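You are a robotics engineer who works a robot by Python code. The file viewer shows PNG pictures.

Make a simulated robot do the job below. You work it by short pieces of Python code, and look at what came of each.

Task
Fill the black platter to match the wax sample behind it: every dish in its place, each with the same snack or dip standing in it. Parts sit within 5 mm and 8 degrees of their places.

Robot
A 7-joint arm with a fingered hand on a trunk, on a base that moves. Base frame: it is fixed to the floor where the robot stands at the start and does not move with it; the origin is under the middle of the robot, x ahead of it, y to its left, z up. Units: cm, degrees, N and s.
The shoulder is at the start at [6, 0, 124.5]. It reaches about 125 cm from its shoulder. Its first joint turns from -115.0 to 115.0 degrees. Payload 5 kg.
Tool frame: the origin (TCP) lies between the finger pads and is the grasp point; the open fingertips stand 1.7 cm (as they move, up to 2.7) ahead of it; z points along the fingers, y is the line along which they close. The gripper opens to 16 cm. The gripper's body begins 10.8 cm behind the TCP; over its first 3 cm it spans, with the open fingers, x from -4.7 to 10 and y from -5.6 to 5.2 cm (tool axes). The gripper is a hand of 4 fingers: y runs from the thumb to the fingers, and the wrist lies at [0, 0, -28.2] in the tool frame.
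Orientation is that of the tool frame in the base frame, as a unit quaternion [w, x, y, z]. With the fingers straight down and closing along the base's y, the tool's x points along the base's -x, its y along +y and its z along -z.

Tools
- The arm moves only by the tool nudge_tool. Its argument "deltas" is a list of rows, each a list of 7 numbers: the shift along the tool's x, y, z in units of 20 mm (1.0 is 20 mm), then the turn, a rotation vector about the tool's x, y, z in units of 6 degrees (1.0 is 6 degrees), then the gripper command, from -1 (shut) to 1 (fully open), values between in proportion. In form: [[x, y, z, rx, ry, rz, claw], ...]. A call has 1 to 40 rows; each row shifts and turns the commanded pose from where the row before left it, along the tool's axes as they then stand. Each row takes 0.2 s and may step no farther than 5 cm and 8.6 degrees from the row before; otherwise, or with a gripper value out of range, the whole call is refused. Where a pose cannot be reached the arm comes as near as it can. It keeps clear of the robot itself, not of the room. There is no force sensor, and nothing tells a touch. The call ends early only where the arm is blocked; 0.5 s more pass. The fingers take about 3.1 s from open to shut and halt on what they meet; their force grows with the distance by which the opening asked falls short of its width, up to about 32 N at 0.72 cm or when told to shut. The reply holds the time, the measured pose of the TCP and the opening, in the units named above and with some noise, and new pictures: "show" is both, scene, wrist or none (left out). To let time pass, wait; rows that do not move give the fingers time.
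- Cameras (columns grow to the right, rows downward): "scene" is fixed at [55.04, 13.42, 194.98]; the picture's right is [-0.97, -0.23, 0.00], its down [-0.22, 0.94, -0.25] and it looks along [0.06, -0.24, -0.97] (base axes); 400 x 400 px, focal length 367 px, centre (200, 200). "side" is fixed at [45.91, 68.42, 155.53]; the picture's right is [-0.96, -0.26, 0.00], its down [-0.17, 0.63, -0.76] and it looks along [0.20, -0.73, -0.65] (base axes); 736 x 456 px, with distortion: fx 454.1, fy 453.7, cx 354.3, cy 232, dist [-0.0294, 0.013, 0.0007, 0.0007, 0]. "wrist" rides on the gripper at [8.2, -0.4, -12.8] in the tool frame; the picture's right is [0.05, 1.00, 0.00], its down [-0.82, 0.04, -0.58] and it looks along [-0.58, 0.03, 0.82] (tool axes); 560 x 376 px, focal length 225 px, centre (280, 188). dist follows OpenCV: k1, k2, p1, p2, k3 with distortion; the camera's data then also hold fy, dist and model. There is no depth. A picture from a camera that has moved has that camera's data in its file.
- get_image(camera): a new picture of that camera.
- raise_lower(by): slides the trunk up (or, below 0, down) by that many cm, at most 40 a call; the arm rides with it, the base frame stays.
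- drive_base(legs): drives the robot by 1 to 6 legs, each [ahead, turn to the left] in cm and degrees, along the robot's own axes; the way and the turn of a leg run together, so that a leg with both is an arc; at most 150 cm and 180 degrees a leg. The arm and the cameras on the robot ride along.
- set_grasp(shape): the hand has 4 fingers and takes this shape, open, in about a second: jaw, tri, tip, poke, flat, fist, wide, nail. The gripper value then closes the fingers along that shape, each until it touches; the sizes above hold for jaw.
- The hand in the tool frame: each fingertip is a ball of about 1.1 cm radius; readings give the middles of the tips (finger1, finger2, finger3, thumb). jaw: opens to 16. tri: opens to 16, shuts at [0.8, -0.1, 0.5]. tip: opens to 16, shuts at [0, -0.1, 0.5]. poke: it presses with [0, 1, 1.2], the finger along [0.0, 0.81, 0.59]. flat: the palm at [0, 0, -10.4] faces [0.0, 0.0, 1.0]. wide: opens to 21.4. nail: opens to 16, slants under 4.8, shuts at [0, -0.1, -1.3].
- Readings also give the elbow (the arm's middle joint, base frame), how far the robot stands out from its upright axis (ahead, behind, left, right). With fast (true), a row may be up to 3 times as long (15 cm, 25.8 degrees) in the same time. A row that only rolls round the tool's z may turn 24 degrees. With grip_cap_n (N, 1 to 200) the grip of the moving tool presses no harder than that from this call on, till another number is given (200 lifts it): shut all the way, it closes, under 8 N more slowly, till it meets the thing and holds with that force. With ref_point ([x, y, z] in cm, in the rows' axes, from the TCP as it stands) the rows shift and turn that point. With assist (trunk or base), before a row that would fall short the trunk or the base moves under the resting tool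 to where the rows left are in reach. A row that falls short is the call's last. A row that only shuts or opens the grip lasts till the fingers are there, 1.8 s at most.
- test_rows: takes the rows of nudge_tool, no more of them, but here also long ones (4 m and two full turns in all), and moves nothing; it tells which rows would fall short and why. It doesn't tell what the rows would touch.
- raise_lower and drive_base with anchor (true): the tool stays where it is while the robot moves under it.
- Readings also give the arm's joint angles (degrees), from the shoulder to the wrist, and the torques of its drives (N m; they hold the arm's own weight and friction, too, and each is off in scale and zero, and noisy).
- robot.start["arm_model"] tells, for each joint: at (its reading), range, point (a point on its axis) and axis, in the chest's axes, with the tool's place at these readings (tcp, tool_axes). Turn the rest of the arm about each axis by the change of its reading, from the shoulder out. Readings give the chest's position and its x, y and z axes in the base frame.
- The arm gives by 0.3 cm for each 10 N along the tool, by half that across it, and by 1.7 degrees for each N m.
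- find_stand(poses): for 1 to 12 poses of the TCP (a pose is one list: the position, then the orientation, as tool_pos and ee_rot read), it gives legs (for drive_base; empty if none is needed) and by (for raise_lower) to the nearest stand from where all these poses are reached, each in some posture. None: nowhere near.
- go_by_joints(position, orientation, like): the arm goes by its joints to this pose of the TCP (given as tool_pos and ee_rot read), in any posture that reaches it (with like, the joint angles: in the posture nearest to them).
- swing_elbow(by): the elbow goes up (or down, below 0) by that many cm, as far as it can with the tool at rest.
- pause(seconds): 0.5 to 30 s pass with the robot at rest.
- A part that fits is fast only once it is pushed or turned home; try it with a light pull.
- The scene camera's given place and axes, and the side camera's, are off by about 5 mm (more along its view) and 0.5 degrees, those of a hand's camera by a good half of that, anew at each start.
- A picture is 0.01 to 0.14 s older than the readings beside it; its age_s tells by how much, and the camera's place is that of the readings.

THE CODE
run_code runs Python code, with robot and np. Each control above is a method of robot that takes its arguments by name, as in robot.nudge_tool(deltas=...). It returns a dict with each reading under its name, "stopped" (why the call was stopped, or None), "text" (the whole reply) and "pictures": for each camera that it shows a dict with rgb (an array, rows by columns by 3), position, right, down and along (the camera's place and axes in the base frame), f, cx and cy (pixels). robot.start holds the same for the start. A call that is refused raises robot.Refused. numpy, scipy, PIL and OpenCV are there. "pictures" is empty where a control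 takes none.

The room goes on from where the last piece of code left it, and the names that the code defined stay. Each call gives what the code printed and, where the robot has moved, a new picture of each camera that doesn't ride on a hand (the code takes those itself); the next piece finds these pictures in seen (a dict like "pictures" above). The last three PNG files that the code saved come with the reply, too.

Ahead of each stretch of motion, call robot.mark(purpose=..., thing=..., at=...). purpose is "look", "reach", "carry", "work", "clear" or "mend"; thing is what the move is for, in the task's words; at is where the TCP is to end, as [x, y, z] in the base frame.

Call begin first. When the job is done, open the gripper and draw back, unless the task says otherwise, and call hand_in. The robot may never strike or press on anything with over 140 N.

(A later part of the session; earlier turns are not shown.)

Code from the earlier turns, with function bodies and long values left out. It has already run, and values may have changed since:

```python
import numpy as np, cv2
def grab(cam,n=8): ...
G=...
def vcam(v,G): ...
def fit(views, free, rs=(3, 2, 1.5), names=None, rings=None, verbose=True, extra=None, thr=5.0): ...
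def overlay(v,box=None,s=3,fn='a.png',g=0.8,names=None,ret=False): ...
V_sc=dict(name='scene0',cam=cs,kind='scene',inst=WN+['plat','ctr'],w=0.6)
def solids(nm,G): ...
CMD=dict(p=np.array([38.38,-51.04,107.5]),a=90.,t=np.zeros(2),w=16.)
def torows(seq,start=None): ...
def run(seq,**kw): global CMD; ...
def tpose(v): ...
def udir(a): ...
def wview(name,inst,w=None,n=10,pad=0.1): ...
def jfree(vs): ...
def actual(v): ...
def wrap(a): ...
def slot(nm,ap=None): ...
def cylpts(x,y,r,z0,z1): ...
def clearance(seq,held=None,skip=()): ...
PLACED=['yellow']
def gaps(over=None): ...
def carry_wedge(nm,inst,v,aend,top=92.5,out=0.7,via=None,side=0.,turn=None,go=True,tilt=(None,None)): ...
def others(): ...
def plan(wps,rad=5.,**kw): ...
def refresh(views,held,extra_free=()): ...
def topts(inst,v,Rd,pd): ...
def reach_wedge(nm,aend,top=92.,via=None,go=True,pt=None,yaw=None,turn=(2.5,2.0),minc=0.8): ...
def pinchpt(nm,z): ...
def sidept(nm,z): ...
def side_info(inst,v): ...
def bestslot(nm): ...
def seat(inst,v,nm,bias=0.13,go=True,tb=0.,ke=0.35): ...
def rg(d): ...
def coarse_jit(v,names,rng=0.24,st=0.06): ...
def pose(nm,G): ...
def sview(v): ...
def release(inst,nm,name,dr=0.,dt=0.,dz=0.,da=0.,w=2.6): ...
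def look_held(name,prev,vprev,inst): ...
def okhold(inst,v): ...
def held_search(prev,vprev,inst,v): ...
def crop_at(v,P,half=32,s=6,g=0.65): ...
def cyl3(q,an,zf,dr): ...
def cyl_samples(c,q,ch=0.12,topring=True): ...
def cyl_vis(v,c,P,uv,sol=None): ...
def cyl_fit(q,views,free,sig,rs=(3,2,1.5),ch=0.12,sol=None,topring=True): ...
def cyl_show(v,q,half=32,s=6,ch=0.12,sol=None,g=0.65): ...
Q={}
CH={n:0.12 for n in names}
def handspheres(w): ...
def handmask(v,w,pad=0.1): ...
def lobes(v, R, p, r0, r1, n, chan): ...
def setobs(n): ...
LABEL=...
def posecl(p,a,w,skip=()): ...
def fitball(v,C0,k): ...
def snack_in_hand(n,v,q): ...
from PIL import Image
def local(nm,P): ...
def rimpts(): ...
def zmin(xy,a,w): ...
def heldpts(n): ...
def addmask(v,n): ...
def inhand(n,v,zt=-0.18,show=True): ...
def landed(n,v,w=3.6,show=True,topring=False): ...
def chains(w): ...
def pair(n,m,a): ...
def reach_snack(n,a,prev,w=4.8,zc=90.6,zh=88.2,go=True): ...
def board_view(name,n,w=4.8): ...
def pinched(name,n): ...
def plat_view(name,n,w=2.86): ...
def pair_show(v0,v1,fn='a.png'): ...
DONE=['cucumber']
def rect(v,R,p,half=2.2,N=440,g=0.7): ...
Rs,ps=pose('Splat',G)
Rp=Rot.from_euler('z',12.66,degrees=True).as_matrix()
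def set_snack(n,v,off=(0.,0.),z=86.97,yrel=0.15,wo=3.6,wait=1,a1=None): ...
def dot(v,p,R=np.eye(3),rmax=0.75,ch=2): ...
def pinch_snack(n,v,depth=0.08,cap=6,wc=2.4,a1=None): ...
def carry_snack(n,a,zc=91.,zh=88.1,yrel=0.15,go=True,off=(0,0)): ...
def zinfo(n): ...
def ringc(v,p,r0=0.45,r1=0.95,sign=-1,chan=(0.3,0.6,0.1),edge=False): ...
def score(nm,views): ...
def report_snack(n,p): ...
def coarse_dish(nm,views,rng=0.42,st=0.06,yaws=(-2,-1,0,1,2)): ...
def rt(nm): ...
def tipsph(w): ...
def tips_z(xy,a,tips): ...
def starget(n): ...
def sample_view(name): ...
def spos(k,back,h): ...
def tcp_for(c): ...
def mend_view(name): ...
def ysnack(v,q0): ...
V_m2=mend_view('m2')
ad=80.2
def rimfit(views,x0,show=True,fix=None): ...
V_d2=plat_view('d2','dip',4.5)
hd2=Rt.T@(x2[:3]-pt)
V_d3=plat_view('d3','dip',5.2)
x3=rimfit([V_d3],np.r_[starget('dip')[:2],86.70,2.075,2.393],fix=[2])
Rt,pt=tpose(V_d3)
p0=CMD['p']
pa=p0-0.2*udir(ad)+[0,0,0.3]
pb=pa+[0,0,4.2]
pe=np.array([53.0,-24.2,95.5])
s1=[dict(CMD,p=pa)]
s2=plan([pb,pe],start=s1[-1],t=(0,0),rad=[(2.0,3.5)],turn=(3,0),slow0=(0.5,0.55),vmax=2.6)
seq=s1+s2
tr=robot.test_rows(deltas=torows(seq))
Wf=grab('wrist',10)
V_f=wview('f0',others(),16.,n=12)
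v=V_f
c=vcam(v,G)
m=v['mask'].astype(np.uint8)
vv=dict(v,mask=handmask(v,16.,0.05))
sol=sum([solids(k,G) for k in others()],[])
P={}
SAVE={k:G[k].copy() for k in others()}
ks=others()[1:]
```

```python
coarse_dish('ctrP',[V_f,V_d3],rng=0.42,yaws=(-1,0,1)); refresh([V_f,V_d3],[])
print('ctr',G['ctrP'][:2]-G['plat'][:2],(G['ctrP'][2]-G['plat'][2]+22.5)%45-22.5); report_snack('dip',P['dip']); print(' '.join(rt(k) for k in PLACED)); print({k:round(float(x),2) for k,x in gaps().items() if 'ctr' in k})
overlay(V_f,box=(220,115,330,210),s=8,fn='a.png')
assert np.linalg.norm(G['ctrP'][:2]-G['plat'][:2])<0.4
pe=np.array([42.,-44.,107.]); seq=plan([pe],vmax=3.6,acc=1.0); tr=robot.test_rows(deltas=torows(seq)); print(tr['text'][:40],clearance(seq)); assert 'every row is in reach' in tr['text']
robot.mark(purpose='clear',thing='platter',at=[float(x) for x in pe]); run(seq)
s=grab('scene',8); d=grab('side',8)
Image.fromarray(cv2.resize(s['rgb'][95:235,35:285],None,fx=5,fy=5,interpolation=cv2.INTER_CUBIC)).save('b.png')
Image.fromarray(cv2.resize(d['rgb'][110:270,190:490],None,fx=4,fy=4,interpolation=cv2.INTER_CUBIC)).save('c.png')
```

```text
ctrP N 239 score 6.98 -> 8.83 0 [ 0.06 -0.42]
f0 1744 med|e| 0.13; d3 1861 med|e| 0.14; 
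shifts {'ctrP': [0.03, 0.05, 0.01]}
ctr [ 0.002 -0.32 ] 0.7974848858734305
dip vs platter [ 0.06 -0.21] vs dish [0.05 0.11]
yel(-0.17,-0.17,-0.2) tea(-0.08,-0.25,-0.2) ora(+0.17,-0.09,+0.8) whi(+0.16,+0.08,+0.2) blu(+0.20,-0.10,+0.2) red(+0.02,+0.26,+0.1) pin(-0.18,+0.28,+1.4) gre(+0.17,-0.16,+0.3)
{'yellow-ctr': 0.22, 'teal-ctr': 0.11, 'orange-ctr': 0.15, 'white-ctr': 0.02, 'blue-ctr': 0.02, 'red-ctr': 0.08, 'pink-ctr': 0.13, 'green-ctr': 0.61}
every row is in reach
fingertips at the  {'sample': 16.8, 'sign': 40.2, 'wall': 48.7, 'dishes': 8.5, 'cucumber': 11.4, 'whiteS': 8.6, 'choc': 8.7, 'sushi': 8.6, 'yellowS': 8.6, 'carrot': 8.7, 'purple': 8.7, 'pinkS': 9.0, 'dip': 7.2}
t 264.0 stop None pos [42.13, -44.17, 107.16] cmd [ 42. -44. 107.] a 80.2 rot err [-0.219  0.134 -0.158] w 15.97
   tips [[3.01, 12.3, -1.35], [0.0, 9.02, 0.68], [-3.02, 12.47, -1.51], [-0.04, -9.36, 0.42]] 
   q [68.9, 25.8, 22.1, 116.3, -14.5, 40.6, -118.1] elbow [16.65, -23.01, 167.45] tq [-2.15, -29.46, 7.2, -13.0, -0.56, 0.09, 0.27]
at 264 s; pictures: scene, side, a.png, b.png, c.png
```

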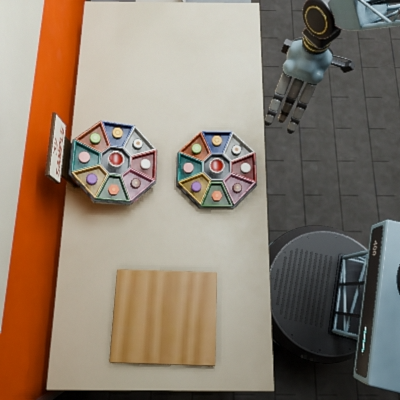

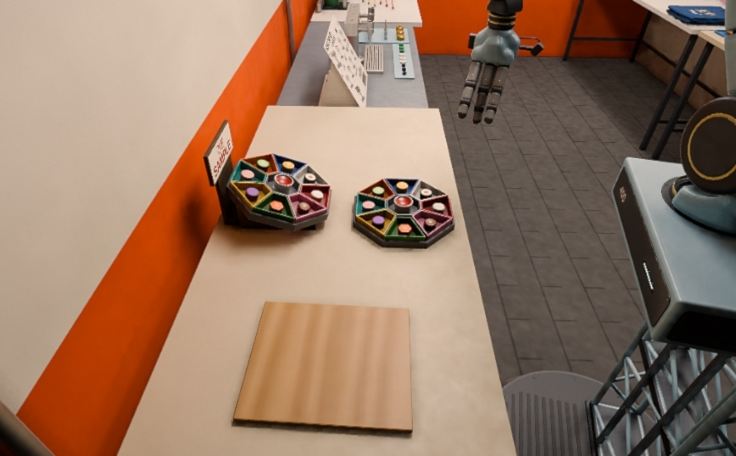

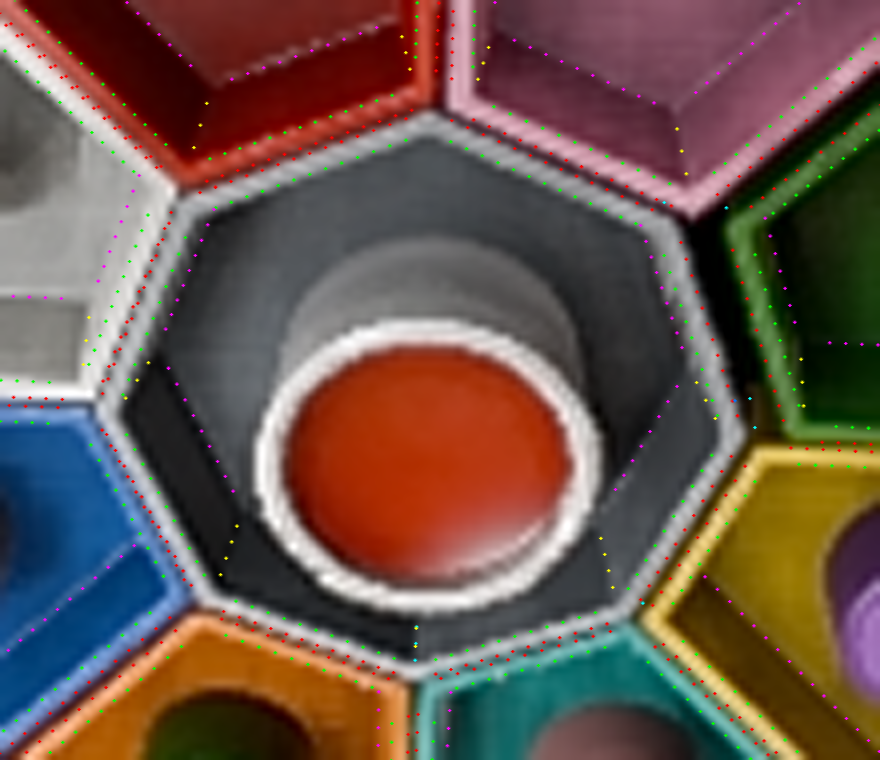

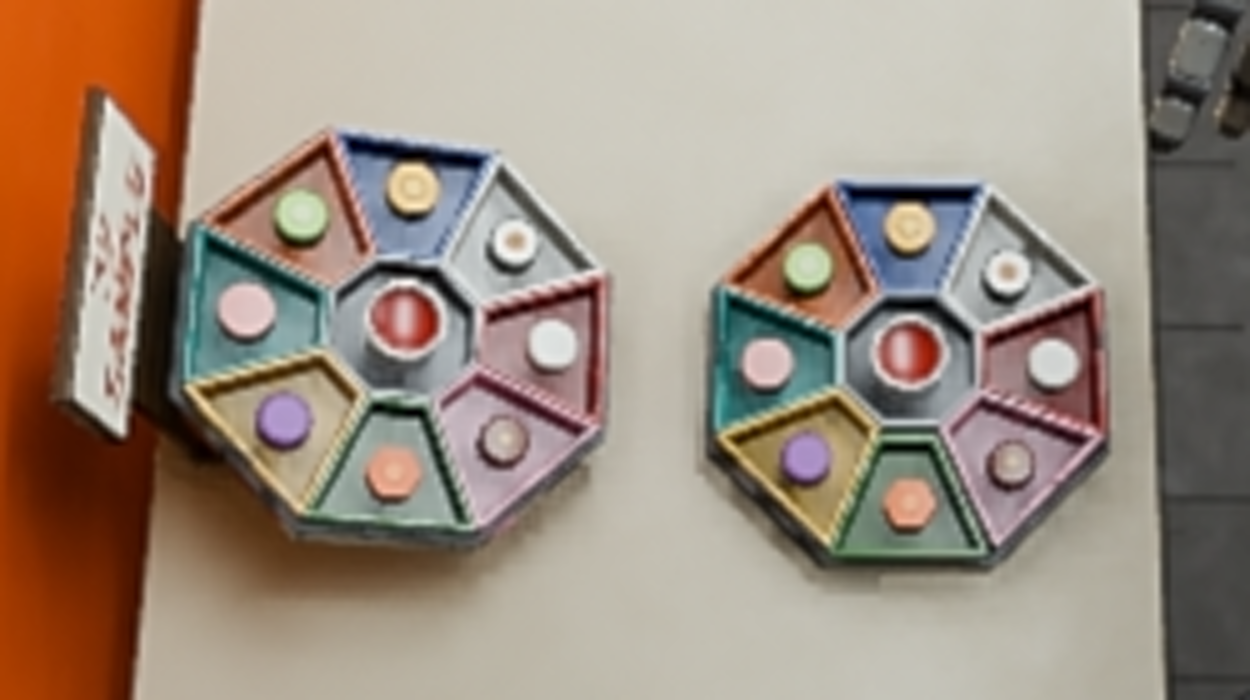

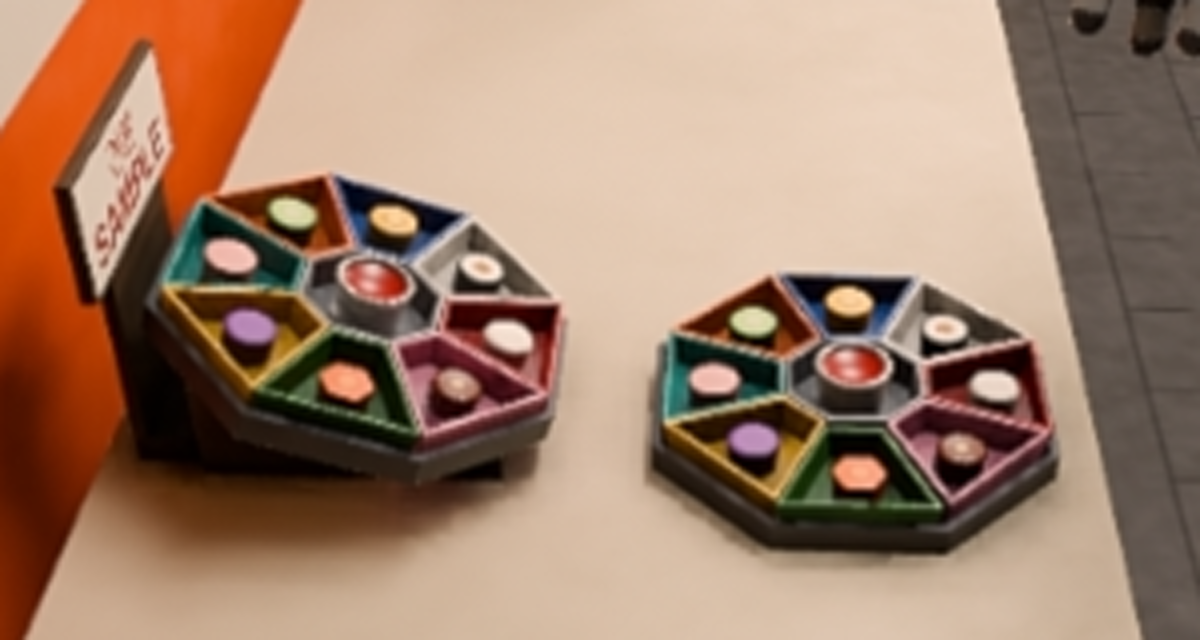

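Request:
hand_in()

```text
Handed in.
```

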